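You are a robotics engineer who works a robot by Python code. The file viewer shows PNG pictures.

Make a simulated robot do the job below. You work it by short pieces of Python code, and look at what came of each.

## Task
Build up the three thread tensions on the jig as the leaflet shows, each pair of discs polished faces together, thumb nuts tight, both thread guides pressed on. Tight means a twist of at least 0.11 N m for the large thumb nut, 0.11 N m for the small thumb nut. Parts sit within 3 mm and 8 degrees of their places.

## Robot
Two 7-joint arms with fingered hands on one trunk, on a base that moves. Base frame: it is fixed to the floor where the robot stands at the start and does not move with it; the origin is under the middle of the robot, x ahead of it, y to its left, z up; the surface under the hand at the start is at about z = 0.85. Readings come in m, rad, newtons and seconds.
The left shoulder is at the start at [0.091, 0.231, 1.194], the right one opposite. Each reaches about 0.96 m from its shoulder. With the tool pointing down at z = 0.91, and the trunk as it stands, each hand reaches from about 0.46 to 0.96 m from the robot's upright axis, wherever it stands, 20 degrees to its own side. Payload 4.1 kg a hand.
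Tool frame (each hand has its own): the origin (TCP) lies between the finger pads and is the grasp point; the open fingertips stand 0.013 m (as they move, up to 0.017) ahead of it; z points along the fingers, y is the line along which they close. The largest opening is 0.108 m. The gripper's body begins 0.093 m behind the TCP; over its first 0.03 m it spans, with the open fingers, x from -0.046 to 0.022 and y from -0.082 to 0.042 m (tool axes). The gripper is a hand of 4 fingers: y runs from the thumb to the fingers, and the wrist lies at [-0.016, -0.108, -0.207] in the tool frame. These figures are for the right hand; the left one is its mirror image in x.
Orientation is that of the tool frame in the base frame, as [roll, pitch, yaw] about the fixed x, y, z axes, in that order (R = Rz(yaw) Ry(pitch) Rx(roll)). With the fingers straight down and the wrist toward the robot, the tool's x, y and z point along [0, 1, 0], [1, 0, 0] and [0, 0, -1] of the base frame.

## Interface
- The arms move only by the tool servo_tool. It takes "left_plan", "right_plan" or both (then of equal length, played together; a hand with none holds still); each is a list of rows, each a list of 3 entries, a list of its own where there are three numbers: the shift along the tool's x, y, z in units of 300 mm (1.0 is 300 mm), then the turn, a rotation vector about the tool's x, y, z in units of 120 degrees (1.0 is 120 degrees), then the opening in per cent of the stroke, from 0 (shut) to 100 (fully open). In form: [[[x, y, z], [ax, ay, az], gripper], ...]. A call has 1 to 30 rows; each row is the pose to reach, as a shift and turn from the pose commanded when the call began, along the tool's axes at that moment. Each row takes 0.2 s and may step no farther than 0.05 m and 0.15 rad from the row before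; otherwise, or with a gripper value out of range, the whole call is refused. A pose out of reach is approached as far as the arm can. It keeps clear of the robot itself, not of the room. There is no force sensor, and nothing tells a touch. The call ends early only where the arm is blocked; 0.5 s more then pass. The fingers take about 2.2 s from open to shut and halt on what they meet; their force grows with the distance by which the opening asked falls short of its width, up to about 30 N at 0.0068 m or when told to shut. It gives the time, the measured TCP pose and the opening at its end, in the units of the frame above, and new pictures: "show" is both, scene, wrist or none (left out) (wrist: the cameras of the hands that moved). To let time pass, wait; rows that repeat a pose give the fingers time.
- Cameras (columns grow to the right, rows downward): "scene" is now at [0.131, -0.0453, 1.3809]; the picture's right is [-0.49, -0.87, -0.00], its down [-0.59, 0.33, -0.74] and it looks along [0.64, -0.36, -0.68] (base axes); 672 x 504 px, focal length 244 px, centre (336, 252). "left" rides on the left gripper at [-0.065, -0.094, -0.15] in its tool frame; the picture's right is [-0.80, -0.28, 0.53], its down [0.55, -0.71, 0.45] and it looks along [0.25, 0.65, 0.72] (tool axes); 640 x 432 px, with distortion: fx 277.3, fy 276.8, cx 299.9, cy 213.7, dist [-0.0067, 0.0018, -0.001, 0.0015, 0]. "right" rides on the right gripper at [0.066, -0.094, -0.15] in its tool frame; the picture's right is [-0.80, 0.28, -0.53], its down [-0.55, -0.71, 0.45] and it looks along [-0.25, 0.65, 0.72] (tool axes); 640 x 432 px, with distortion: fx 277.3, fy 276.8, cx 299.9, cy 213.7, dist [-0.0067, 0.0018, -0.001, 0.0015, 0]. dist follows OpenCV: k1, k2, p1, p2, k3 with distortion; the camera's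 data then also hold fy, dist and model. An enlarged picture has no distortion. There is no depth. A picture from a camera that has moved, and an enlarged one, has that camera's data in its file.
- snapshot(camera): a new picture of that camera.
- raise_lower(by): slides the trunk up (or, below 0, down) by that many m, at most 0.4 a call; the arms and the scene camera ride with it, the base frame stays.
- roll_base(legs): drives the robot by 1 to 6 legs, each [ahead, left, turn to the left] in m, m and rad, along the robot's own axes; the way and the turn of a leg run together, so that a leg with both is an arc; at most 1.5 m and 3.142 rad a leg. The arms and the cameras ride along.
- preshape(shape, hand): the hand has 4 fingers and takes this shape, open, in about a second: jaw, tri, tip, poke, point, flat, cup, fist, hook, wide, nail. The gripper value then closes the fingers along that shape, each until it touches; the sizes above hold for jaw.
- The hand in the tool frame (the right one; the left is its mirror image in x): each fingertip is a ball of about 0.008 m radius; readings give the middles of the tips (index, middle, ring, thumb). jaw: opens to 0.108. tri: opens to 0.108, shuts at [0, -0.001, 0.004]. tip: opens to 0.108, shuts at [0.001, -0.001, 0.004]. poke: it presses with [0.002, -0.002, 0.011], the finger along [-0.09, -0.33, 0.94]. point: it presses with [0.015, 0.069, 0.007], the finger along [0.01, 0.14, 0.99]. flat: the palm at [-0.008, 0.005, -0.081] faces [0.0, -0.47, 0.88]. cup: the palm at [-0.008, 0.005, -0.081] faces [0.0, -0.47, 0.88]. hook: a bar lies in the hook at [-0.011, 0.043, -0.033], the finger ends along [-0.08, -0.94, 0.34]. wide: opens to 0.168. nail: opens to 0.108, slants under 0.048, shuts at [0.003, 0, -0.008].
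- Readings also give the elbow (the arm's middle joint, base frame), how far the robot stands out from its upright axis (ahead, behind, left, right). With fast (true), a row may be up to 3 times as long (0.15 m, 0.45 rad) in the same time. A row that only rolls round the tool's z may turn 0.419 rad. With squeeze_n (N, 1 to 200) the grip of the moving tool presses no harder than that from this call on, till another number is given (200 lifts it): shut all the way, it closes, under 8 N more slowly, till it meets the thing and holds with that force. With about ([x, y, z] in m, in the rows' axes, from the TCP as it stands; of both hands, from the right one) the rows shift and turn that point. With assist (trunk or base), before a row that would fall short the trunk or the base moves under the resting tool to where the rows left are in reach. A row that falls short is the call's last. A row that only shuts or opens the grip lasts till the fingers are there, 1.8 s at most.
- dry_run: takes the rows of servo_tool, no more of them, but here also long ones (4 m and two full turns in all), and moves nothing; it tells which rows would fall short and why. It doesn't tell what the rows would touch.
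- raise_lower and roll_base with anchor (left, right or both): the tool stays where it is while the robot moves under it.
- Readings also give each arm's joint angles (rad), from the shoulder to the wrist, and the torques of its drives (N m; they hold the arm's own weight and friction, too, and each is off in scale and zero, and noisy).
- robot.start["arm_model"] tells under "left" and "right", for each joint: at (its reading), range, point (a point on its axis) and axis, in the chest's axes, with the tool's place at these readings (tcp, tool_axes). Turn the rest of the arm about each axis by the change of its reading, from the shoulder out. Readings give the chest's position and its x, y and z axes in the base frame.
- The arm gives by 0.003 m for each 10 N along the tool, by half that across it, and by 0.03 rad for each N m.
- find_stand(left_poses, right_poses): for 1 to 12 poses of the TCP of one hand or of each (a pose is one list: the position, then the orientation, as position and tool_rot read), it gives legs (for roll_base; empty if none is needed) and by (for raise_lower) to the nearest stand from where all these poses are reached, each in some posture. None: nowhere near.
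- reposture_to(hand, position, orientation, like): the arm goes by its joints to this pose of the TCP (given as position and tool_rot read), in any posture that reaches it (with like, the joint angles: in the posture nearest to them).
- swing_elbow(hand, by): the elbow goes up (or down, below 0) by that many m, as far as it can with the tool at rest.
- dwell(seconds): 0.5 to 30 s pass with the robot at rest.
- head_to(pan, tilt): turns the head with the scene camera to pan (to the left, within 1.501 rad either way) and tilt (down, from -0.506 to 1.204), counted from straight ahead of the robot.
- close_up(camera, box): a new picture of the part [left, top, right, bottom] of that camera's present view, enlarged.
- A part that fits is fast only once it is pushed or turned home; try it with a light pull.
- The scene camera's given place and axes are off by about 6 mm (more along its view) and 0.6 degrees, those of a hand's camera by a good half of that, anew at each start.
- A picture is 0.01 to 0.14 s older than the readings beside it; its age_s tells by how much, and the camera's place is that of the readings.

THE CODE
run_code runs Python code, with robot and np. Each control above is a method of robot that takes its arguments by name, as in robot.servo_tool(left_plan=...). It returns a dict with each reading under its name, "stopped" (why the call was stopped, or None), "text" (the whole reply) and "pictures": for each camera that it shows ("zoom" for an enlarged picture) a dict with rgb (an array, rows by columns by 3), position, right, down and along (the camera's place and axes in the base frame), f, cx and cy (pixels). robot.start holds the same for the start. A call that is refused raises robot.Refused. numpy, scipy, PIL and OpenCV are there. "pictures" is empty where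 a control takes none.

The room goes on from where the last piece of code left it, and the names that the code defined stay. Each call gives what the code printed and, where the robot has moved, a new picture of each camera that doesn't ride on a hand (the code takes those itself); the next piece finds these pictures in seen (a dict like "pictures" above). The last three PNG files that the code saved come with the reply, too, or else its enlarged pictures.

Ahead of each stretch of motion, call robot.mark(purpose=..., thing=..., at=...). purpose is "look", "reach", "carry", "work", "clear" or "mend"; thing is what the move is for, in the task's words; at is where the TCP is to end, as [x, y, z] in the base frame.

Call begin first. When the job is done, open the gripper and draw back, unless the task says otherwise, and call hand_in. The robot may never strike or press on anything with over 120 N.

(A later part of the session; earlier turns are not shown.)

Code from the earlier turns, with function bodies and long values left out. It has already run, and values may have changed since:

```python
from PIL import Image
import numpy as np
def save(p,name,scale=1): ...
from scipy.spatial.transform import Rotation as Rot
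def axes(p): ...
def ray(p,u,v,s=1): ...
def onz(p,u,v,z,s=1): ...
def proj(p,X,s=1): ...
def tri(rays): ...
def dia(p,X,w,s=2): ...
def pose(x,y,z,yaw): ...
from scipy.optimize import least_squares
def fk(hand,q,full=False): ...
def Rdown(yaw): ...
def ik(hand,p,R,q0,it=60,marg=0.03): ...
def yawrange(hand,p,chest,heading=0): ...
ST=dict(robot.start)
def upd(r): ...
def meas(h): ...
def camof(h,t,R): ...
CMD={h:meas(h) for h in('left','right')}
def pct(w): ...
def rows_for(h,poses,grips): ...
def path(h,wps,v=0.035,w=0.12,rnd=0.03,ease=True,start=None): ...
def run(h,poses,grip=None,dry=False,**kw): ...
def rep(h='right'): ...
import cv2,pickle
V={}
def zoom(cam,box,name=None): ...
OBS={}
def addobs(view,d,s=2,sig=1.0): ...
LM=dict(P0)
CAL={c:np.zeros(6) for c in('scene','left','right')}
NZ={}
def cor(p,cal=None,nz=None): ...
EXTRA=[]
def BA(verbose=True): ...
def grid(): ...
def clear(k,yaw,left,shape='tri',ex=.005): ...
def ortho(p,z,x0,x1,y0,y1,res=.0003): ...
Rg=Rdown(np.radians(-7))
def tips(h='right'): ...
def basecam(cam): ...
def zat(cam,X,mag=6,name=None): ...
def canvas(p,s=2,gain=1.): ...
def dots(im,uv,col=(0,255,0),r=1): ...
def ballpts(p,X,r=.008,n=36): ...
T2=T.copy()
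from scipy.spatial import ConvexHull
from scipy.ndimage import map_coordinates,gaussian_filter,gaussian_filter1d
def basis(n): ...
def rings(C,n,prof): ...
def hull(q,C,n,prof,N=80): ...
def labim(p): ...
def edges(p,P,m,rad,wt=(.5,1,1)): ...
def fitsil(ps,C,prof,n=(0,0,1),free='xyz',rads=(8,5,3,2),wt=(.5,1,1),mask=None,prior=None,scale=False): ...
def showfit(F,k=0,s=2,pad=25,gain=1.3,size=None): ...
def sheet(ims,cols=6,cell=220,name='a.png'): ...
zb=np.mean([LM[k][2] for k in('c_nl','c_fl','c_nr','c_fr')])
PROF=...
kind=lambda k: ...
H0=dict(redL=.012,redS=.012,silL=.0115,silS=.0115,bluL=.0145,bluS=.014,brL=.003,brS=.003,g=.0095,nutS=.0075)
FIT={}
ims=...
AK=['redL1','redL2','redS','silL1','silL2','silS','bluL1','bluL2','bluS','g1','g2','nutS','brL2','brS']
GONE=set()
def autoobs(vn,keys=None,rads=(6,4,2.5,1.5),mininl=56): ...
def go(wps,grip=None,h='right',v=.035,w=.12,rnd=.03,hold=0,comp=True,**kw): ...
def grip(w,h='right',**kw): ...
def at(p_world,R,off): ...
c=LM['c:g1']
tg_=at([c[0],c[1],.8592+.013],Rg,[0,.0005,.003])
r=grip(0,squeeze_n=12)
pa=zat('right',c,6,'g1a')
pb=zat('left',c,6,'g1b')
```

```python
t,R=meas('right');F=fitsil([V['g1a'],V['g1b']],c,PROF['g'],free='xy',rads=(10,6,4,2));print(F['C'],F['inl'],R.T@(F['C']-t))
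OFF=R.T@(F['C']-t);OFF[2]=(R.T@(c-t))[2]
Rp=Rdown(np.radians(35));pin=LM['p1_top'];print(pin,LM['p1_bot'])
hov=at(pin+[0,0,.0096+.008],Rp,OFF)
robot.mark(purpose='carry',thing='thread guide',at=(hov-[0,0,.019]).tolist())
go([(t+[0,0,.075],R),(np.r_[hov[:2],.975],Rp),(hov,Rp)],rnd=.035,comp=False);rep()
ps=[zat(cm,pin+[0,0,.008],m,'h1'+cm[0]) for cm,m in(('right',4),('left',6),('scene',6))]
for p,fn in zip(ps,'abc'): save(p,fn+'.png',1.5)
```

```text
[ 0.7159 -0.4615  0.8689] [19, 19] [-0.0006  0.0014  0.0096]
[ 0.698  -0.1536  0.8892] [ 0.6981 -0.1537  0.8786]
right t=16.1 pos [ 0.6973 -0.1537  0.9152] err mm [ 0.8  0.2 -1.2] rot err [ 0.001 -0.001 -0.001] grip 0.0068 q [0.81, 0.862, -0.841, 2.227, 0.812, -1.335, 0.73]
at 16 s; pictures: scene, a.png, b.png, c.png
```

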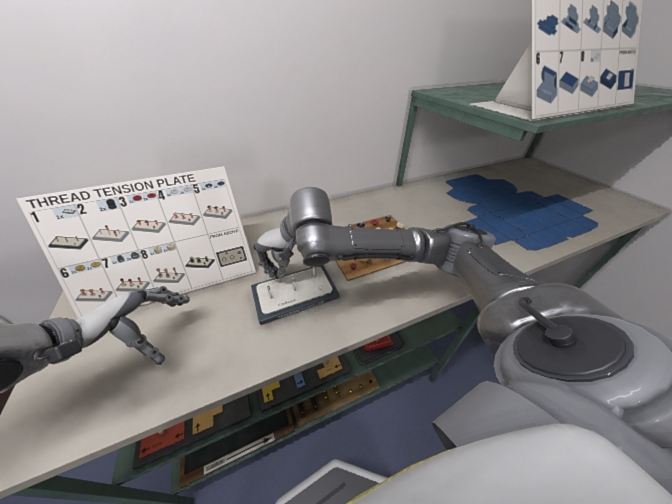

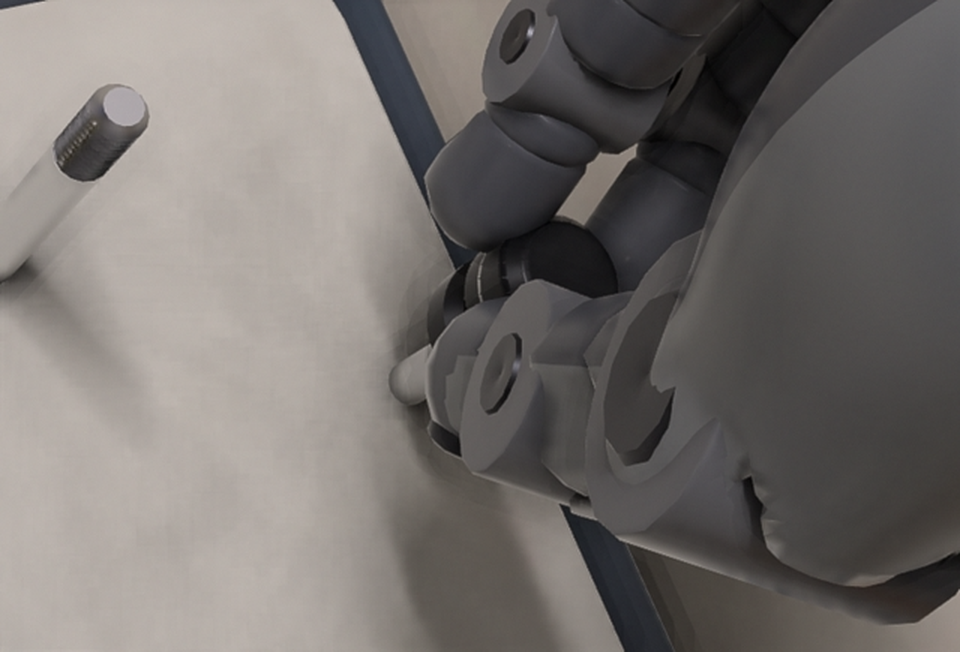

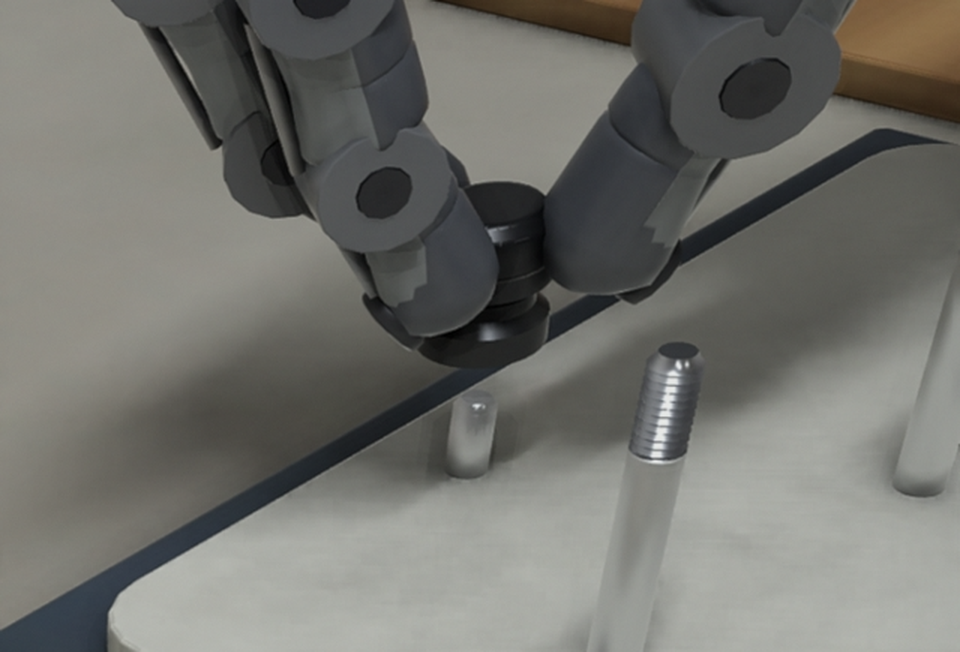

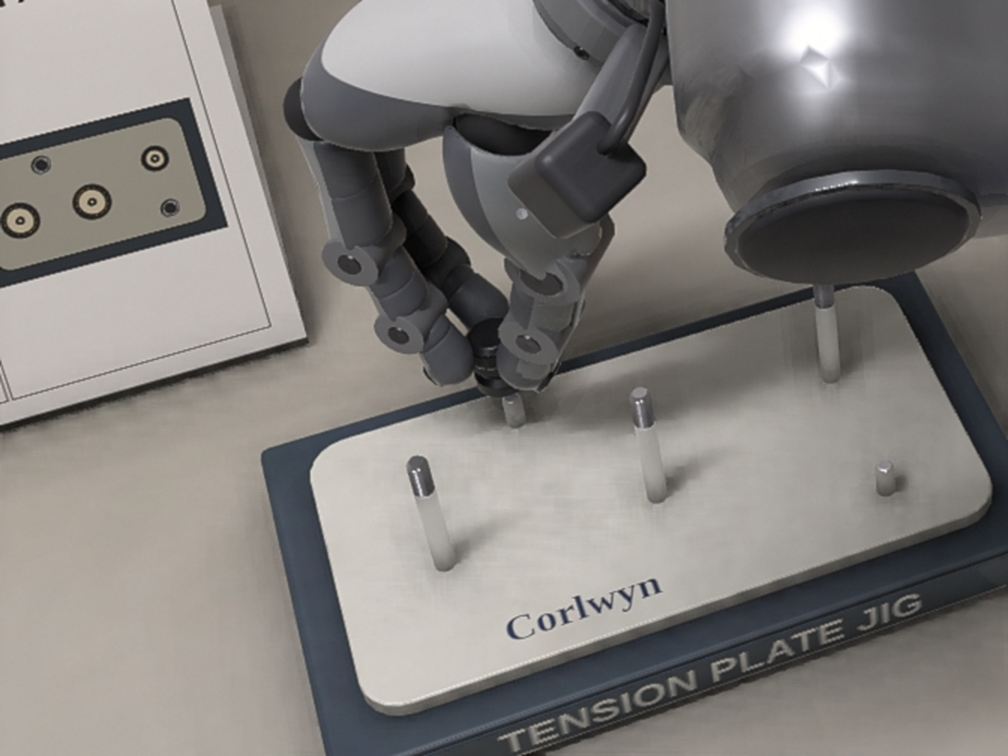

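```python
zoom('right',[0,60,330,432],'h1rw');zat('right',LM['A_top']-[0,0,.02],4,'h1rA');zat('right',LM['B_top']-[0,0,.02],3.5,'h1rB');zoom('left',[410,85,560,205],'h1lw')
PROF.update(stud=[(0,.003),(.0425,.003),(.0445,.002)],pin=[(0,.0026),(.0098,.0026),(.0108,.0018)])
ims=[]
for k,pf,vs in(('A','stud',['s1j','l1j','l0j','h1rA','h1l']),('B','stud',['s1j','l1j','l0j','r0j','h1rB']),('C','stud',['s1j','l1j','l0j','r0j','r1j']),('p1','pin',['s1j','l1j','r0j','h1l','h1r']),('p2','pin',['s1j','l1j','r0j','l1b','h1s'])):
    F=fitsil([V[v] for v in vs],LM[k+'_bot'],PROF[pf],free='xyzh',scale=True,rads=(5,3,2,1.5),wt=(1,1,1));FIT[k]=F
    print(k,F['C'],LM[k+'_bot'],np.round(F['prof'],4).tolist(),F['inl']);ims+=[showfit(F,i,size=250,pad=10) for i in range(5)]
sheet(ims,5,250);save(V['h1rw'],'b.png',1.5)
```

```text
A [ 0.6572 -0.1185  0.8783] [ 0.6573 -0.1186  0.8786] [[0.0, 0.0029], [0.0429, 0.0029], [0.0449, 0.0019]] [77, 74, 70, 3, 3]
B [ 0.6512 -0.1802  0.8783] [ 0.6513 -0.1802  0.8787] [[0.0, 0.0029], [0.0429, 0.0029], [0.0449, 0.0019]] [77, 76, 64, 79, 13]
C [ 0.669  -0.2442  0.8783] [ 0.6691 -0.2442  0.8786] [[0.0, 0.0029], [0.0429, 0.0029], [0.0449, 0.0019]] [75, 66, 65, 71, 73]
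p1 [ 0.698  -0.1536  0.8782] [ 0.6981 -0.1537  0.8786] [[0.0, 0.0027], [0.0108, 0.0027], [0.0119, 0.0019]] [60, 65, 68, 25, 11]
p2 [ 0.6214 -0.2396  0.8782] [ 0.6213 -0.2397  0.8786] [[0.0, 0.0027], [0.0097, 0.0027], [0.0107, 0.0019]] [79, 78, 76, 80, 74]
at 16 s; pictures: a.png, b.png
```

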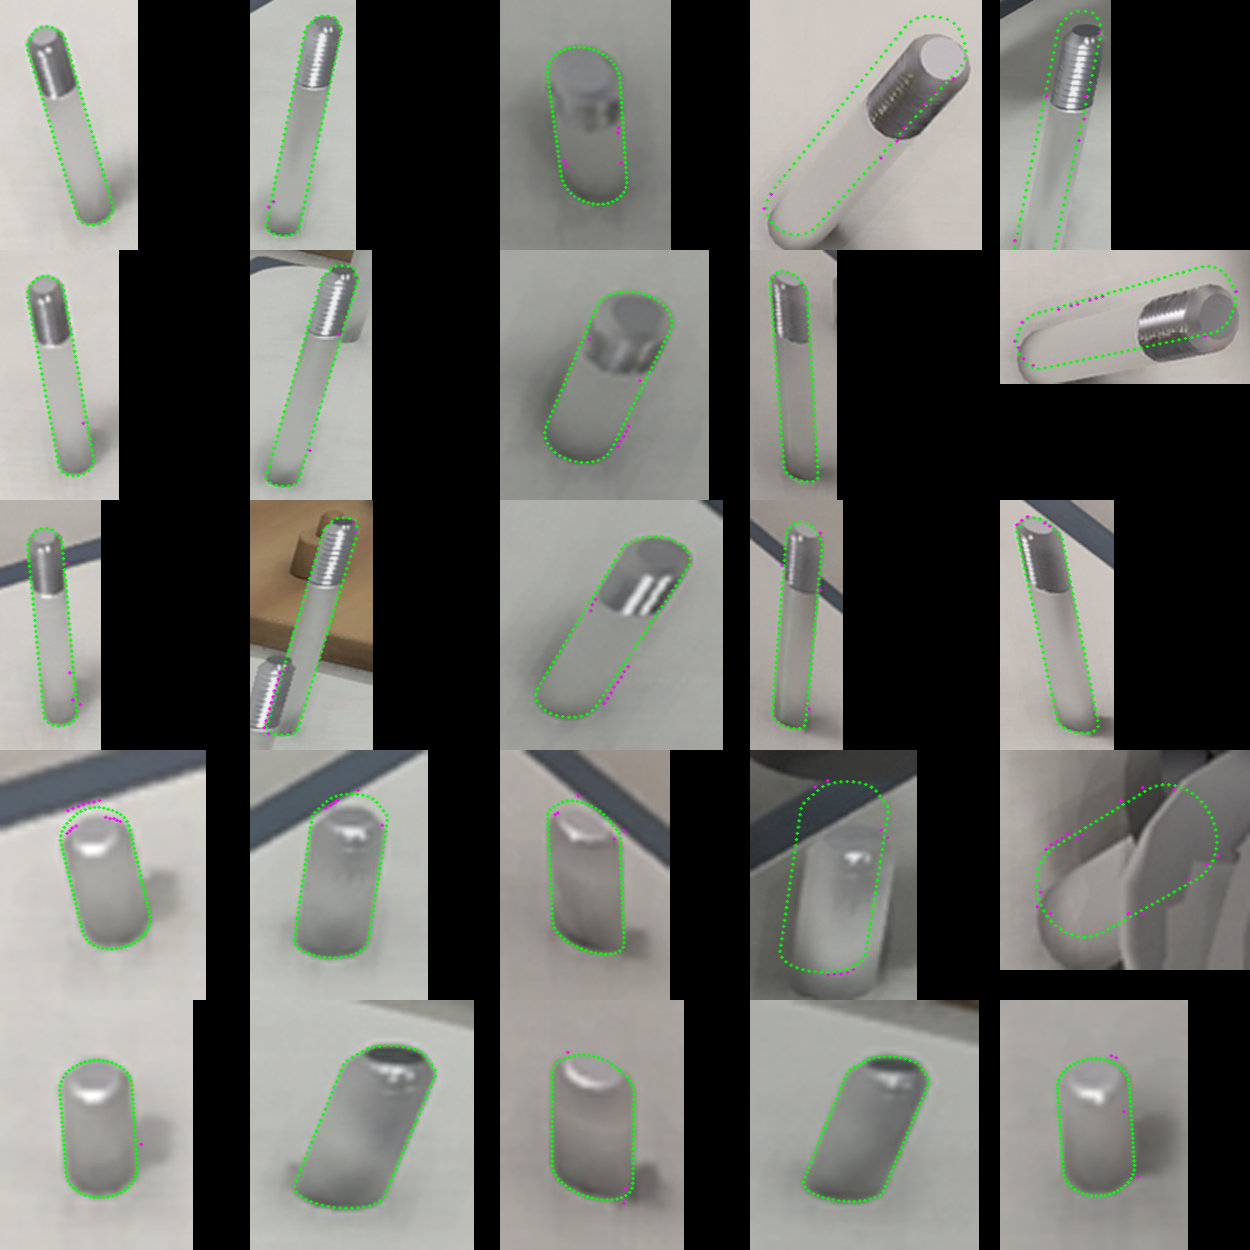

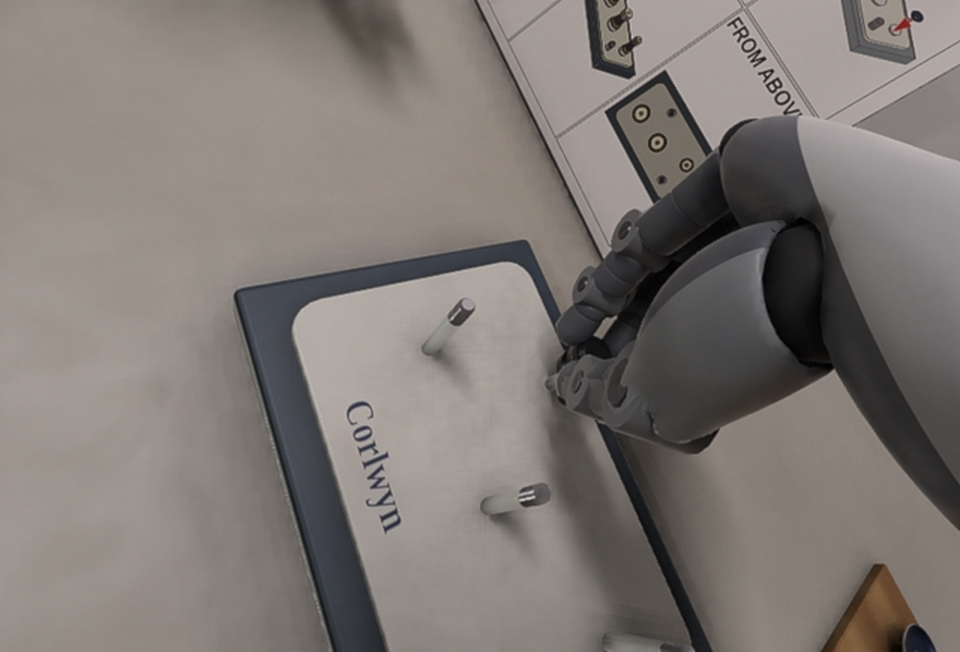

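```python
ref=V['l1j']
for vn in('l1j','l2b','g1b','h1l'):
    p=V[vn];print(vn,p['stamp'],p['position'],(Rot.from_matrix(axes(p)@axes(ref).T).as_rotvec()*1e3).round(1),p['tool'][0])
for vn in('s1j','s2b','h1s'):
    p=V[vn];print(vn,p['stamp'],p['position'],(Rot.from_matrix(axes(p)@axes(V['s1j']).T).as_rotvec()*1e3).round(1))
PROF.update(stud=[(0,.0029),(.0429,.0029),(.0449,.0019)],pin=[(0,.0027),(.0097,.0027),(.0107,.0019)])
for k in('A','B','C','p1','p2'): LM['c:'+k]=FIT[k]['C'].copy()
for vn in('l1j','h1lw','s1j','h1s'):
    p=V[vn];o=[]
    for k in('A','B','p2'):
        F=fitsil([p],LM['c:'+k],PROF['stud' if len(k)==1 else 'pin'],free='v',rads=(10,6,3,2),wt=(1,1,1));o.append((proj(cor(p),F['C']).round(1).tolist(),F['inl']))
    print(vn,p['f'],p['cx'],p['cy'],o)
print(ST['chest position'],ST['chest axes'],ST['robot x, y, heading'],ST['left_joint angles'])
```

```text
l1j ('left', 4.9) [0.5392 0.1395 1.0775] [-0.  0. -0.] [0.6429 0.086  0.9256]
l2b ('left', 9.1) [0.5401 0.1395 1.0762] [-0.7 -0.5  0.1] [0.6427 0.0861 0.9251]
g1b ('left', 12.1) [0.5401 0.1395 1.0762] [-0.7 -0.6  0. ] [0.6427 0.0861 0.9251]
h1l ('left', 16.1) [0.5388 0.1416 1.0753] [-0.9 -0.1 -0.6] [0.6444 0.0873 0.9253]
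s1j ('scene', 4.9) [ 0.2408 -0.083   1.3811] [-0. -0.  0.]
s2b ('scene', 9.1) [ 0.2427 -0.0826  1.3809] [-0.2  1.4  0. ]
h1s ('scene', 16.1) [ 0.2433 -0.0815  1.3824] [-1.1  1.9  0. ]
l1j 1002.9 -349.2 465.8 [([169.6, 326.1], [73]), ([295.9, 243.5], [75]), ([485.7, 191.4], [77])]
h1lw 1002.9 -349.2 465.8 [([174.1, 324.0], [69]), ([299.9, 241.5], [68]), ([489.8, 189.9], [73])]
s1j 1466.1 576.0 42.0 [([185.2, 313.3], [77]), ([326.6, 268.1], [77]), ([478.9, 263.7], [78])]
h1s 1466.1 684.0 102.0 [([297.0, 375.7], [78]), ([438.3, 330.3], [65]), ([590.6, 326.2], [75])]
[0.1164, -0.0394, 1.1699] [[1.0, 0.0013, -0.0039], [-0.0013, 1.0, -0.0004], [0.0039, 0.0004, 1.0]] [0.1114, -0.0385, 0.0] [1.082, 1.304, -1.25, 2.044, -1.855, 0.456, -2.334]
at 16 s; pictures: none, as the robot has not moved
```

```python
import inspect
def BA(verbose=True):
    views=sorted({v for v,_ in OBS});lms=sorted({l for _,l in OBS});stamps=sorted({V[v]['stamp'] for v in views});cams=['scene','left','right']
    x0=np.concatenate([CAL[c] for c in cams]+[NZ.get(s,np.zeros(6)) for s in stamps]+[LM[l] for l in lms])
    ns=len(stamps);li={l:i for i,l in enumerate(lms)}
    byv={v:[(l,o) for (vv,l),o in OBS.items() if vv==v] for v in views}
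    arr={v:(np.array([li[l] for l,_ in byv[v]]),np.array([o for _,o in byv[v]])) for v in views}
    def un(x): return {c:x[6*i:6*i+6] for i,c in enumerate(cams)},{s:x[18+6*i:24+6*i] for i,s in enumerate(stamps)},x[18+6*ns:].reshape(-1,3)
    def f(x,split=False):
        cal,nz,X=un(x);out=[];d={}
        for v in views:
            idx,o=arr[v];e=(proj(cor(V[v],cal[V[v]['cam']],nz[V[v]['stamp']]),X[idx])-o[:,:2]);d[v]=e;e=e/o[:,2:]
            out.append((e/(1+(e**2).sum(1,keepdims=True)/6)**.25).ravel())
        if split: return d
        for c in cams: out.append(cal[c]/(np.array([.004,.004,.008,.008,.008,.008]) if c=='scene' else np.array([.0025,.0025,.004,.005,.005,.005])))
        for s in stamps: out.append(nz[s]/(np.array([.0009]*3+[.001]*3)*(1.3 if s[1]==0 else 1)))
        L={l:X[i] for l,i in li.items()}
        for k in('A','B','C','p1','p2'): out.append((L[k+'_top']-L[k+'_bot'])[:2]/.0003)
        for grp,sg in((['c_nl','c_fl','c_nr','c_fr'],.0002),(['c:A','c:B','c:C','c:p2'],.0001),(['c:redL1','c:redL2','c:redS'],.0001),(['redS','peg_a','silL1','silL2','silS','redL1','redL2','bluL1','bluL2','bluS'],.0003)):
            z=np.array([L[g][2] for g in grp]);out.append((z-z.mean())/sg)
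        for fn in EXTRA: out.append(np.atleast_1d(fn(L,cal)))
        return np.concatenate(out)
    s=least_squares(f,x0,x_scale=1e-3,method='lm',max_nfev=40000)
    cal,nz,X=un(s.x);CAL.update(cal);NZ.update(nz);LM.update({l:X[i] for l,i in li.items()})
    cov=np.linalg.inv(s.jac.T@s.jac);sd=np.sqrt(np.diag(cov))
    if verbose:
        for i,c in enumerate(cams): print(c,(cal[c]*1e3).round(1),'+-',(sd[6*i:6*i+6]*1e3).round(1))
        d=f(s.x,True);print({v:round(float(np.sqrt((d[v]**2).mean())),2) for v in views})
        for st in stamps: print(st,(nz[st]*1e3).round(1))
def coarse(p,Xs,R=25,step=1,wt=(1,1,1)):
    """2D shift of convex outlines that best lies on edges"""
    q=cor(p);L=labim(p);H,W=L.shape[:2];Ps=[];ms=[]
    for X in Xs:
        P,m=hullX(q,X,5,(W,H));Ps.append(P);ms.append(m)
    P=np.vstack(Ps);m=np.vstack(ms)
    if 'gx' not in p:
        G=np.stack([gaussian_filter(L[...,i],1.) for i in range(3)],-1)*wt;p['gy'],p['gx']=np.gradient(G,axis=(0,1))
    best=(-1,None);Pi=np.floor(P).astype(int)
    for dv in range(-R,R+1,step):
        for du in range(-R,R+1,step):
            u=np.clip(Pi[:,0]+du,0,W-1);v=np.clip(Pi[:,1]+dv,0,H-1)
            g=np.linalg.norm(p['gx'][v,u]*m[:,:1]+p['gy'][v,u]*m[:,1:],axis=1);sc=np.sqrt(np.minimum(g,6)).sum()*(1-.1*(du*du+dv*dv)/R/R)
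            if sc>best[0]: best=(sc,np.array([du,dv],float))
    return best[1]
def hullX(q,X,sp=5,WH=None):
    X=X[(X-q['position'])@q['along']>.02]
    if len(X)<3: return np.zeros((0,2)),np.zeros((0,2))
    uv=proj(q,X);H=uv[ConvexHull(uv).vertices];H=np.vstack([H,H[:1]]);L=np.r_[0,np.cumsum(np.linalg.norm(np.diff(H,axis=0),axis=1))]
    s=np.linspace(0,L[-1],int(np.clip(L[-1]/sp,24,3000)),endpoint=False);g=lambda s:np.stack([np.interp(s%L[-1],L,H[:,j]) for j in(0,1)],-1)
    P=g(s);t=g(s+1.5)-g(s-1.5);t/=np.linalg.norm(t,axis=1,keepdims=True);m=np.stack([t[:,1],-t[:,0]],-1)
    if ((P-P.mean(0))*m).sum()<0: m=-m
    if WH is not None: ok=(P[:,0]>4)&(P[:,0]<WH[0]-4)&(P[:,1]>4)&(P[:,1]<WH[1]-4);P=P[ok];m=m[ok]
    return P,m
def shift3(q,X,d):
    o,r=ray(q,*(proj(q,X)+d));return o+r*np.linalg.norm(X-o)
pk=lambda k:PROF['stud' if len(k)==1 else 'pin']
for vn in('s0j','r0j','l0j','s1j','l1j','r1j','l1b','h1s','h1lw','h1l','h1rw','h1rA','h1rB'):
    p=V[vn];q=cor(p);H,W=p['rgb'].shape[:2];o=[]
    for k in('A','B','C','p1','p2'):
        X=rings(LM['c:'+k],(0,0,1),pk(k));uv=proj(q,X)
        if uv.min()<3 or uv[:,0].max()>W-3 or uv[:,1].max()>H-3: continue
        C=shift3(q,LM['c:'+k],coarse(p,[X],22 if vn[0]=='h' else 4))
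        F=fitsil([p],C,pk(k),free='v',rads=(4,2.5,1.5),wt=(1,1,1));o.append((k,F['inl'][0]))
        if F['inl'][0]>=52: OBS[(vn,'c:'+k)]=(*proj(q,F['C']),.4)
    print(vn,o)
EXTRA[:]=[lambda L,cal:np.concatenate([(L['t%d'%i]-T2[i]-[0,0,.001])/[.0016,.0016,.002] for i in(0,1,3)])]
BA()
for k in('A','B','C','p1','p2','g1','redS','bluS'): print(k,LM['c:'+k])
```

```text
s0j [('A', 80), ('B', 78), ('C', 73), ('p1', 77), ('p2', 80)]
r0j [('B', 79), ('C', 71), ('p1', 72), ('p2', 76)]
l0j [('A', 67), ('B', 64), ('C', 63), ('p1', 80)]
s1j [('A', 77), ('B', 77), ('C', 76), ('p1', 77), ('p2', 78)]
l1j [('A', 73), ('B', 72), ('C', 71), ('p1', 78), ('p2', 77)]
r1j [('C', 76), ('p2', 76)]
l1b [('B', 73), ('C', 78), ('p1', 73), ('p2', 80)]
h1s [('A', 78), ('B', 66), ('C', 63), ('p1', 72), ('p2', 75)]
h1lw [('A', 69), ('B', 69), ('C', 80), ('p1', 70), ('p2', 73)]
h1l [('p1', 55)]
h1rw [('A', 74), ('B', 71), ('p1', 55)]
h1rA [('A', 61), ('p1', 49)]
h1rB [('B', 62)]
scene [-2.1  1.  -0.4  4.6 -4.7 -1.2] +- [1.5 1.3 1.6 1.3 1.9 1.5]
left [ 0.8  1.8  3.7 -6.1 -0.5  1.1] +- [1.2 1.1 1.4 1.  1.7 1.5]
right [ 0.2  1.8  3.7 -6.6 -3.8 -3. ] +- [1.  1.  1.1 1.7 1.5 1.6]
{'f2l': 0.8, 'f2r': 0.62, 'f2s': 0.4, 'h1l': 1.69, 'h1lw': 0.22, 'h1rA': 0.32, 'h1rB': 0.29, 'h1rw': 8.03, 'h1s': 0.13, 'l0j': 0.47, 'l1b': 0.44, 'l1j': 0.16, 'l2b': 0.12, 'r0b': 0.48, 'r0j': 0.3, 'r1b': 0.31, 'r1j': 0.07, 'r2b': 0.12, 's0b': 0.32, 's0j': 0.34, 's1b': 0.31, 's1j': 0.13, 's2b': 0.09}
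('left', 0.0) [-1.   0.2  0.1  0.2  0.6  0.6]
('left', 4.9) [-0.1 -0.2 -0.7  0.3 -0.7 -0.4]
('left', 9.1) [-0.4  0.2 -0.3  0.1  0.4 -0.1]
('left', 16.1) [ 0.9 -0.4  0.8 -0.5  0.   0.3]
('right', 0.0) [-0.5 -0.4  0.3 -0.2 -0.2  0.6]
('right', 4.9) [-0.3  0.2 -0.7  0.2  0.5 -0.6]
('right', 9.1) [-0.1 -0.3  0.4 -0.1 -0.1 -0.5]
('right', 16.1) [ 0.5  0.5 -0.1 -0.2  0.   0.7]
('scene', 0.0) [ 0.  -0.1  0.  -0.1  0.1 -0.1]
('scene', 4.9) [ 0.1  0.1  0.  -0.1  0.1  0.1]
('scene', 9.1) [-0.  -0.  -0.   0.  -0.1  0.1]
('scene', 16.1) [-0.   0.1 -0.1  0.1 -0.1 -0. ]
A [ 0.6578 -0.1194  0.8783]
B [ 0.6517 -0.1809  0.8783]
C [ 0.6696 -0.2449  0.8783]
p1 [ 0.6986 -0.1544  0.8784]
p2 [ 0.6219 -0.2402  0.8783]
g1 [ 0.7158 -0.4609  0.8691]
redS [ 0.6594 -0.3655  0.8721]
bluS [ 0.8056 -0.6052  0.8726]
at 16 s; pictures: none, as the robot has not moved
```

```python
for k in[('h1rw','c:p1'),('h1l','c:p1')]: OBS.pop(k,None)
BA(False)
def rrect(x,zs):
    cx,cy,ang,a,b,r=x[:6];th=np.linspace(0,np.pi/2,12);o=[]
    for i,(sx,sy) in enumerate(((1,1),(-1,1),(-1,-1),(1,-1))):
        o.append(np.stack([sx*(a-r)+r*np.cos(th+i*np.pi/2),sy*(b-r)+r*np.sin(th+i*np.pi/2)],-1))
    o=np.vstack(o);o=np.vstack([o+(np.roll(o,-1,0)-o)*f for f in(0,.25,.5,.75)])@np.array([[np.cos(ang),np.sin(ang)],[-np.sin(ang),np.cos(ang)]])+[cx,cy]
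    return np.vstack([np.c_[o,np.full(len(o),z)] for z in zs])
def fitgen(ps,mod,x0,sc,rads,wt=(1,1,1)):
    x=np.array(x0,float);qs=[cor(p) for p in ps]
    for rad in rads:
        D=[]
        for p,q in zip(ps,qs):
            P,m=hullX(q,mod(x),6,p['rgb'].shape[1::-1]);E,g,ok=edges(p,P,m,rad,wt);D.append((E[ok],m[ok]))
        f=lambda y:np.concatenate([(proj(q,mod(x+y*sc))@m.T).max(0)-(E*m).sum(1) for q,(E,m) in zip(qs,D)]+[y*.02])
        s=least_squares(f,np.zeros(len(x)),loss='cauchy',f_scale=max(.5,rad/4));x=x+s.x*sc
    return x,[(len(E),int((np.abs((proj(q,mod(x))@m.T).max(0)-(E*m).sum(1))<.8).sum())) for q,(E,m) in zip(qs,D)]
zp=LM['c:B'][2];q=cor(V['s0j'])
pts_=np.array([onz(q,u,v,zp,2) for u,v in[(400,372),(700,291),(450,650),(900,514),(245,560),(965,350)]]);ang=-.099;Rz=np.array([[np.cos(ang),np.sin(ang)],[-np.sin(ang),np.cos(ang)]]);l=pts_[:,:2]@Rz.T;print(l)
c0=np.array([(l[:2,0].mean()+l[2:4,0].mean())/2,(l[4,1]+l[5,1])/2])@Rz
x0=[*c0,ang,(l[:2,0].mean()-l[2:4,0].mean())/2,(l[4,1]-l[5,1])/2,.012,zp,.004]
xp,inl=fitgen([V[v] for v in('s0j','s1j','l1j','l0j','r0j','h1rw')],lambda x:rrect(x,[x[6],x[6]-x[7]]),x0,np.array([1e-3,1e-3,1e-2]+[1e-3]*5),(6,4,3,2,1.5));print(xp,inl)
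cs=np.array([LM[k] for k in('c_nl','c_fl','c_nr','c_fr')])
xb,inl=fitgen([V[v] for v in('s0b','s1b','r1b','l1b','r0b','r2b')],lambda x:rrect(np.r_[x[:5],.0002],[x[5],x[5]-x[6]]),[*cs.mean(0)[:2],-.098,.117,.144,cs[:,2].mean(),.005],np.array([1e-3,1e-3,1e-2]+[1e-3]*4),(5,3,2,1.5),(.3,1,1));print(xb,inl)
MOD={'plate':rrect(xp,[xp[6],xp[6]-xp[7]]),'board':rrect(np.r_[xb[:5],.0002],[xb[5],xb[5]-xb[6]])}
for k in('A','B','C','p1','p2'): MOD[k]=rings(LM['c:'+k],(0,0,1),pk(k))
def overlay(p,Xs,s=1.5,gain=1.2,cols=None):
    im=canvas(p,s,gain);q=cor(p)
    for i,X in enumerate(Xs):
        P,m=hullX(q,X,6,p['rgb'].shape[1::-1]);dots(im,P*s,(cols[i] if cols else (0,255,0)),1)
    return im
Image.fromarray(overlay(V['h1rw'],MOD.values())).save('a.png');Image.fromarray(overlay(V['h1lw'],MOD.values())).save('b.png')
```

```text
[[ 0.7241 -0.0714]
 [ 0.7245 -0.1513]
 [ 0.6238 -0.061 ]
 [ 0.6247 -0.1718]
 [ 0.672  -0.0226]
 [ 0.6748 -0.2073]]
[ 0.6598 -0.1816 -0.098   0.0497  0.0917  0.0121  0.8779  0.0053] [(164, 163), (194, 192), (205, 171), (173, 173), (201, 198), (106, 94)]
[ 0.7323 -0.4852 -0.0972  0.1165  0.1445  0.8594  0.0067] [(222, 209), (261, 245), (212, 210), (201, 188), (185, 177), (171, 171)]
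at 16 s; pictures: a.png, b.png
```

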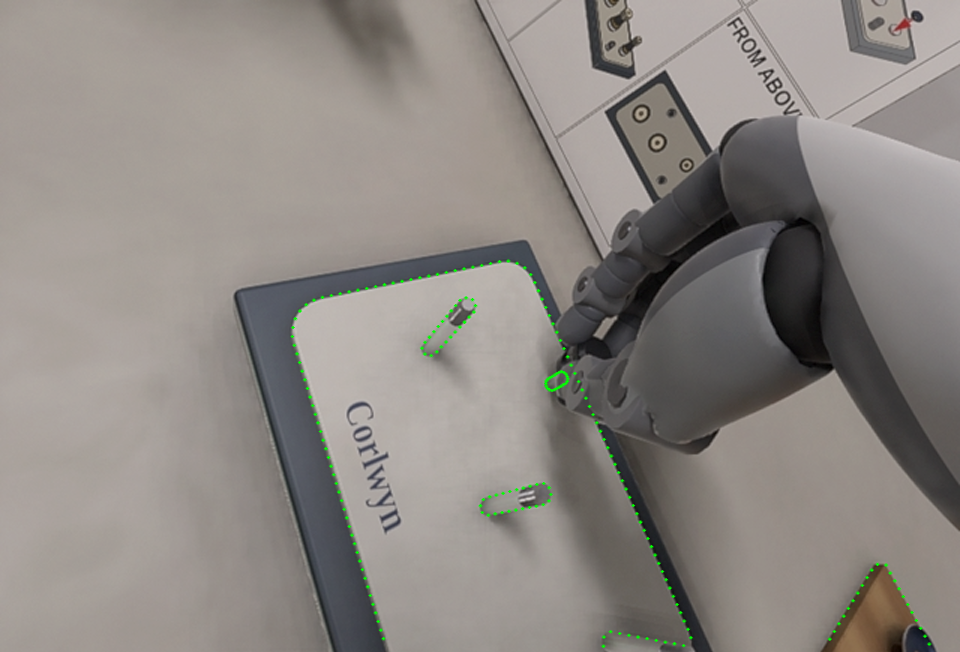

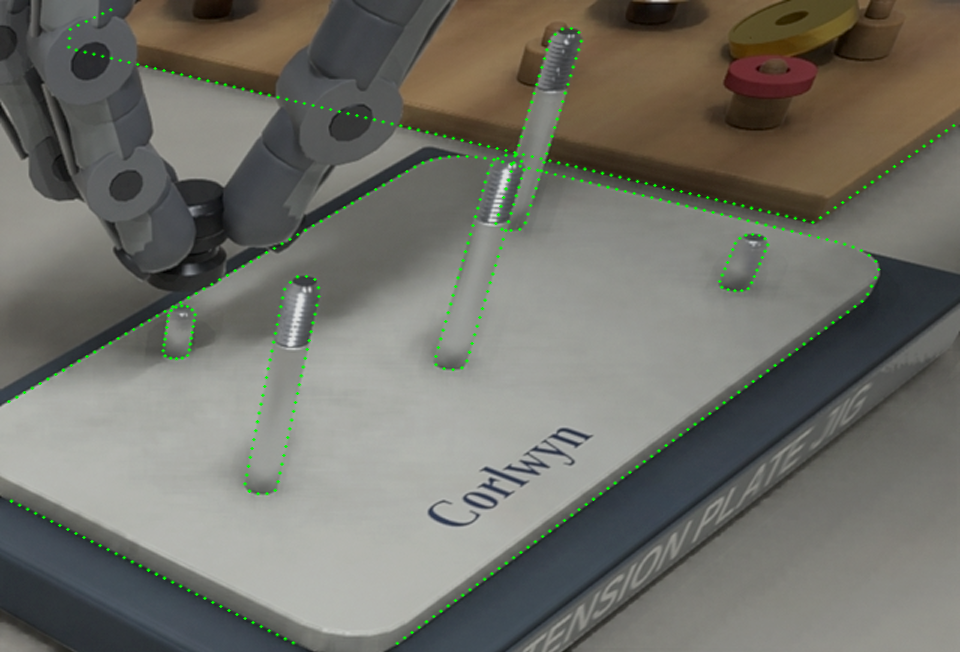

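```python
def register(ps,names,R=10,verbose=False):
    st=ps[0]['stamp'];cam=ps[0]['cam'];Xs=[MOD[n] for n in names];NZ[st]=np.zeros(6)
    if R:
        q=cor(ps[0]);H,W=ps[0]['rgb'].shape[:2];A=np.vstack(Xs);A=A[(A-q['position'])@q['along']>.02];uv=proj(q,A);ok=(uv[:,0]>0)&(uv[:,0]<W)&(uv[:,1]>0)&(uv[:,1]<H);c=A[ok].mean(0)
        d=coarse(ps[0],Xs,R);NZ[st][:3]=c-shift3(q,c,d)
    sg=np.array([.001]*3+[.001]*3)*(.3 if cam=='scene' else 1)
    for rad in(4,3,2,1.5):
        D=[]
        for p in ps:
            q=cor(p)
            for X in Xs:
                P,m=hullX(q,X,6,p['rgb'].shape[1::-1])
                if len(P)==0: continue
                E,g,ok=edges(p,P,m,rad,(.8,1,1));Xv=X[(X-q['position'])@q['along']>.02]
                if ok.any(): D.append((p,Xv[(proj(q,Xv)@m[ok].T).argmax(0)],E[ok],m[ok]))
        def f(y,raw=False):
            Q={id(p):cor(p,nz=y*1e-3) for p in ps};e=np.concatenate([((proj(Q[id(p)],X)-E)*m).sum(1) for p,X,E,m in D])
            if raw: return e
            k=max(.4,rad/4);return np.r_[np.sign(e)*k*np.sqrt(np.log1p((e/k)**2)),y*1e-3/sg*.8]
        s=least_squares(f,NZ[st]*1e3);NZ[st]=s.x*1e-3
    e=f(s.x,True)
    if verbose: print('reg',st,(NZ[st]*1e3).round(1),len(e),int((np.abs(e)<.7).sum()))
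def inside(ps,test,d=3):
    def mk(k,E,m):
        L=labim(ps[k]);Q=E-m*d-.5;c=np.stack([map_coordinates(L[...,i],[Q[:,1],Q[:,0]],order=1,mode='nearest') for i in range(3)],-1);return test(c)
    return mk
JIG=['plate','A','B','C','p1','p2']
register([V['h1rw'],V['h1r'],V['h1rB']],JIG,verbose=True);register([V['h1lw'],V['h1l']],JIG,verbose=True);register([V['h1s']],JIG,3,verbose=True)
t,R=CMD['right'];Cg=t+R@OFF;ps=[V['h1r'],V['h1l'],V['h1s']]
PROF['g']=[(-.0096,.0069),(-.0086,.0076),(.0081,.0076),(.0096,.0061)]
F=fitsil(ps,Cg,PROF['g'],free='xyzt',rads=(12,8,5,3,2),wt=(1,1,1),mask=inside(ps,lambda c:c[:,0]<17));print(F['C'],F['n'],F['inl'],Cg,LM['c:p1'])
sheet([showfit(F,i,size=420,gain=1.8) for i in range(3)],3,420)
```

```text
reg ('right', 16.1) [ 0.3  0.6  0.5 -0.4 -1.1  0.7] 445 347
reg ('left', 16.1) [ 1.5 -1.   0.3 -1.  -0.  -0.8] 638 529
reg ('scene', 16.1) [-0.  0. -0.  0.  0.  0.] 309 253
[ 0.6997 -0.1538  0.9067] [-0.026   0.0221  0.9994] [12, 18, 20] [ 0.698  -0.1536  0.9068] [ 0.6986 -0.1544  0.8783]
at 16 s; pictures: a.png
```

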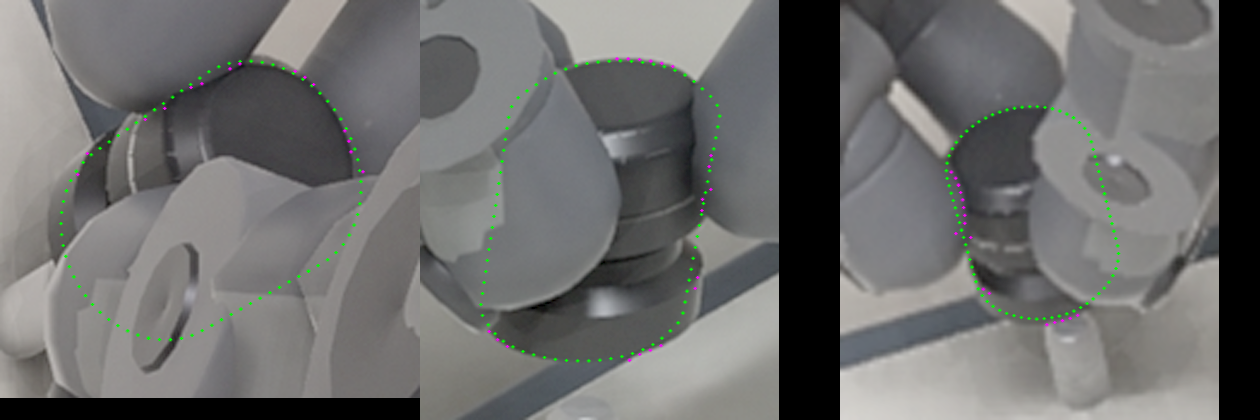

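```python
pg=[zat('left',LM['c:g2'],6,'g2l'),V['s1b'],V['r1b'],V['r0b'],V['f2r'],V['f2s']]
def gm(x,C): return rings(np.r_[C[:2],xb[5]],(0,0,1),[(0,x[0]),(.0025,x[0]),(x[2]-.0012,x[1]),(x[2],x[1]-.0012)])
x,inl=fitgen([V['s1b'],V['r1b'],V['f2r'],V['f2s'],V['r2b']],lambda x:gm(x,x[3:]),[.0079,.0075,.0192,*LM['c:g1'][:2]],np.full(5,1e-3),(5,3,2,1.5));print(x,inl)
im=overlay(V['f2r'],[gm(x,x[3:])],2,1.6)[500:760,240:520]
PROF['g']=[(h-.0096,r) for h,r in[(0,x[0]),(.0025,x[0]),(x[2]-.0012,x[1]),(x[2],x[1]-.0012)]]
def gmask(k,E,m):
    L=labim(ps[k]);g=lambda Q:map_coordinates(L[...,0],[Q[:,1]-.5,Q[:,0]-.5],order=1,mode='nearest')
    a=g(E-2.5*m);b=g(E+2.5*m);return (a<24)&(b>a+3)
F=fitsil(ps,Cg+[.001,0,0],PROF['g'],free='xyzt',rads=(12,8,5,3,2),wt=(1,1,1),mask=gmask);print(F['C'],F['n'],F['inl'],Cg,LM['c:p1'],'foot',F['C']-.0096*F['n'])
sheet([showfit(F,i,size=420,gain=1.8) for i in range(3)]+[cv2.resize(im,None,fx=1.5,fy=1.5)],4,420)
```

```text
[ 0.0077  0.0078  0.0187  0.716  -0.461 ] [(24, 23), (23, 21), (44, 39), (24, 24), (23, 22)]
[ 0.6993 -0.1538  0.9072] [-0.0039  0.0108  0.9999] [10, 31, 32] [ 0.698  -0.1536  0.9068] [ 0.6986 -0.1544  0.8783] foot [ 0.6993 -0.1539  0.8976]
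at 16 s; pictures: a.png
```

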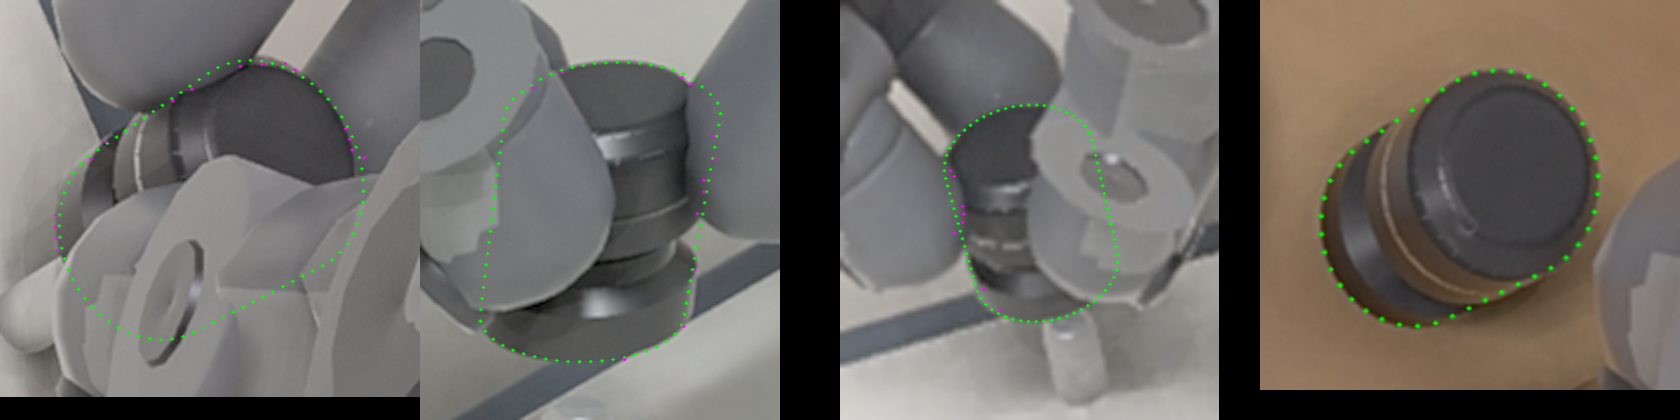

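```python
def mv(ds,grip=None,v=.008,hold=0,rnd=.002,h='right',**kw):
    t,R=CMD[h];pl=path(h,[(t+np.array(d,float),R) for d in ds],v=v,rnd=rnd);pl+=[pl[-1]]*hold
    return run(h,pl,grip,**kw)
def look(X,names=None,mr=4,ml=6,cams=('right','left','scene'),verbose=False):
    names=names or JIG;out=[];c=np.vstack([MOD[names[0]]]).mean(0)
    for cam in cams:
        p=zat(cam,X,{'right':mr,'left':ml,'scene':6}[cam])
        if cam=='scene': register([p],names,2,verbose)
        else:
            w=zoom(cam,[0,60,370,432]) if cam=='right' else (zoom(cam,[410,85,560,205]) if names[0]=='plate' else zoom(cam,[400,30,640,130]))
            register([w,p],names,9 if cam=='left' else 6,verbose);LAST[cam]=w
        out.append(p)
    return out
LAST={}
foot=F['C']-.0096*F['n'];d=LM['c:p1']+[0,0,.0107]-foot;print(d)
mv([[d[0],d[1],d[2]+.004],[d[0],d[1],d[2]-.004]],v=.003);rep();print(ST['right_fingertips'])
ps=look(LM['c:p1']+[0,0,.014],verbose=True)
F=fitsil(ps,F['C']+d-[0,0,.004],PROF['g'],free='xyzt',rads=(12,8,5,3,2),wt=(1,1,1),mask=gmask);print(F['C'],F['n'],F['inl'],'foot',F['C']-.0096*F['n']-LM['c:p1'])
sheet([showfit(F,i,size=420,gain=1.8,pad=50) for i in range(3)],3,420)
```

```text
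[-0.0007 -0.0005 -0.0086]
right t=18.0 pos [ 0.6964 -0.1531  0.9035] err mm [ 0.6  1.3 -0.3] rot err [ 0.001 -0.001 -0.001] grip 0.0068 q [0.789, 0.857, -0.853, 2.224, 0.785, -1.323, 0.728]
[[0.01, 0.0095, 0.0036], [-0.0101, 0.0121, 0.0038], [-0.0269, -0.0039, -0.0716], [0.0004, -0.0116, 0.003]]
reg ('right', 18.0) [-1.  -1.5  1.6 -0.2 -0.4 -1. ] 264 204
reg ('left', 18.0) [ 1.5 -0.9  0.3 -1.1  0.4 -0.6] 550 428
reg ('scene', 18.0) [ 0.  0. -0.  0. -0.  0.] 269 230
[ 0.6983 -0.1545  0.8954] [0.0221 0.0492 0.9985] [16, 42, 22] foot [-0.0004 -0.0006  0.0075]
at 18 s; pictures: scene, a.png
```

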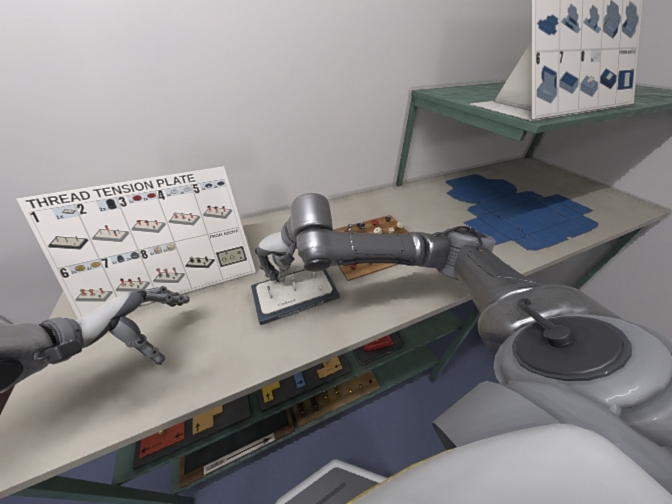

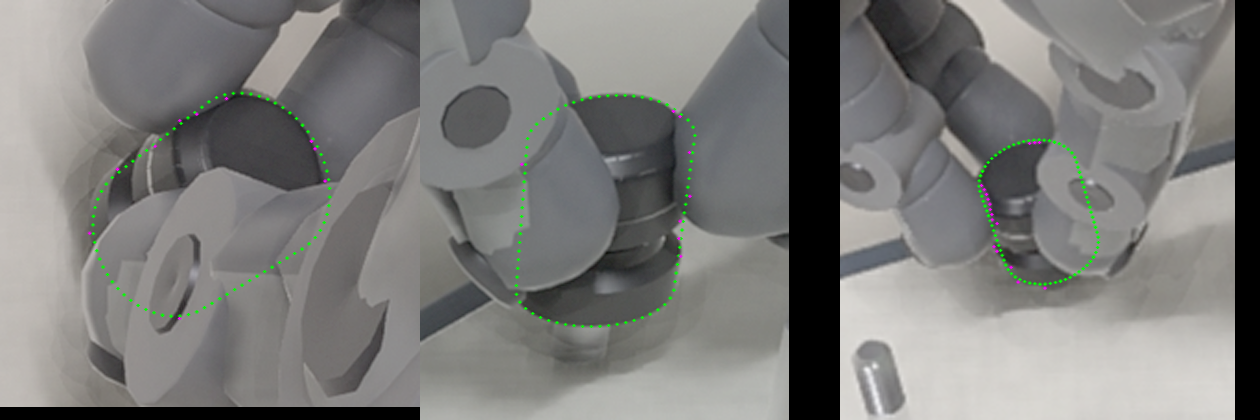

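```python
robot.mark(purpose='work',thing='thread guide',at=(CMD['right'][0]-[0,0,.0075]).tolist())
tq0=np.array(ST['right_joint torques'])
mv([[0,0,-.0105]],v=.003,squeeze_n=30);rep();print(ST['right_fingertips'],np.array(ST['right_joint torques'])-tq0)
ps=look(LM['c:p1']+[0,0,.010],verbose=True)
F=fitsil(ps,LM['c:p1']+[0,0,.0096+.001],PROF['g'],free='xyzt',rads=(16,12,8,5,3,2),wt=(1,1,1),mask=gmask);print(F['C'],F['n'],F['inl'],'foot',F['C']-.0096*F['n']-LM['c:p1'])
sheet([showfit(F,i,size=420,gain=1.8,pad=50) for i in range(3)],3,420)
```

```text
right t=19.5 pos [ 0.6962 -0.1544  0.8999] err mm [0.4 0.  6.6] rot err [ 0.003 -0.007 -0.003] grip 0.0039 q [0.78, 0.855, -0.857, 2.213, 0.775, -1.311, 0.719]
[[0.0102, -0.0023, 0.0], [-0.0106, 0.0154, 0.0052], [-0.0269, -0.0039, -0.0716], [0.0013, -0.005, 0.001]] [-3.89 -1.67 -6.15 -2.57  1.02 -0.01 -0.02]
reg ('right', 19.5) [-0.8  0.   1.7 -0.1 -0.2 -0.3] 277 220
reg ('left', 19.5) [ 0.8  1.4  0.2 -1.1  1.3 -0.9] 571 446
reg ('scene', 19.5) [-0.  0. -0.  0.  0.  0.] 270 215
[ 0.7016 -0.1549  0.892 ] [0.1588 0.2807 0.9466] [8, 13, 12] foot [ 0.0015 -0.0032  0.0046]
at 19 s; pictures: scene, a.png
```

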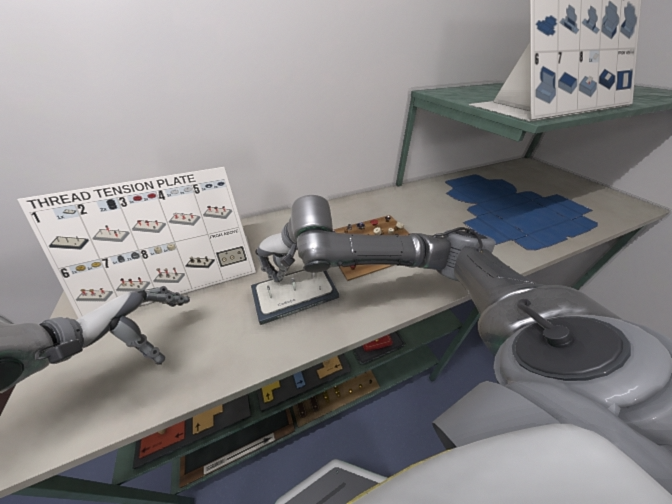

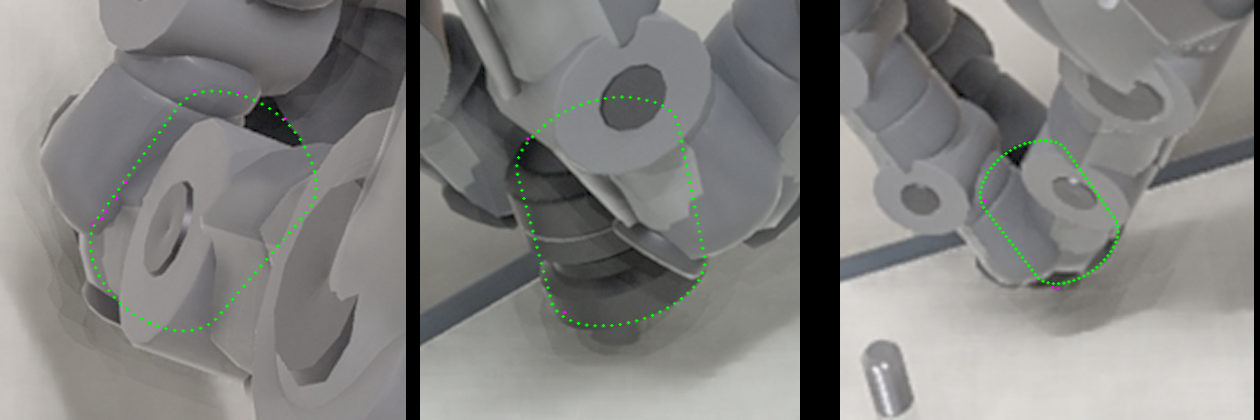

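```python
sheet([canvas(ps[1],1.6,1.6)[100:650,230:780],canvas(zat('right',LM['c:p1']+[0,0,.012],6),1.3,1.8)[:550,140:690]],2,550)
```

```text
at 19 s; pictures: a.png
```

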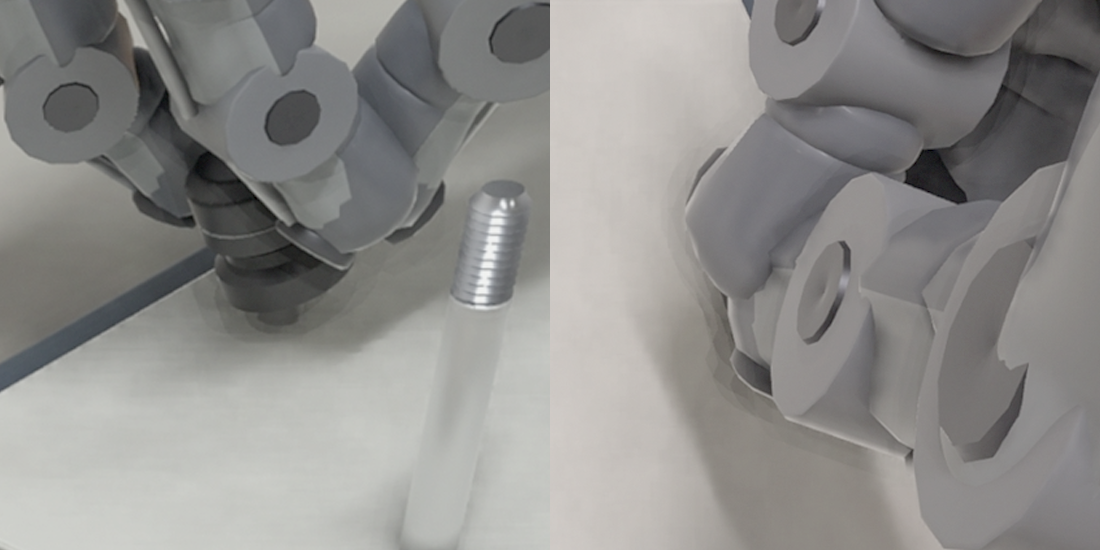

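```python
robot.mark(purpose='mend',thing='thread guide',at=(CMD['right'][0]+[0,0,.006]).tolist())
mv([[0,0,.0055]],v=.003,squeeze_n=4,hold=1);rep();print(ST['right_fingertips'],np.array(ST['right_joint torques'])-tq0)
ps=look(LM['c:p1']+[0,0,.010],mr=6)
sheet([canvas(ps[1],1.6,1.6)[100:650,230:780],canvas(ps[0],1.3,1.8)[:550,140:690]],2,550)
```

```text
right t=21.0 pos [ 0.696  -0.1552  0.8996] err mm [ 0.2 -0.8  0.8] rot err [-0.001 -0.002 -0.002] grip 0.0049 q [0.784, 0.857, -0.855, 2.217, 0.782, -1.316, 0.721]
[[0.0073, -0.0037, -0.0011], [-0.0084, 0.0179, 0.0071], [-0.0265, -0.0047, -0.0687], [0.0014, -0.0075, 0.0025]] [ 1.22 -0.53  0.87 -0.85 -0.51  0.51  0.04]
at 21 s; pictures: scene, a.png
```

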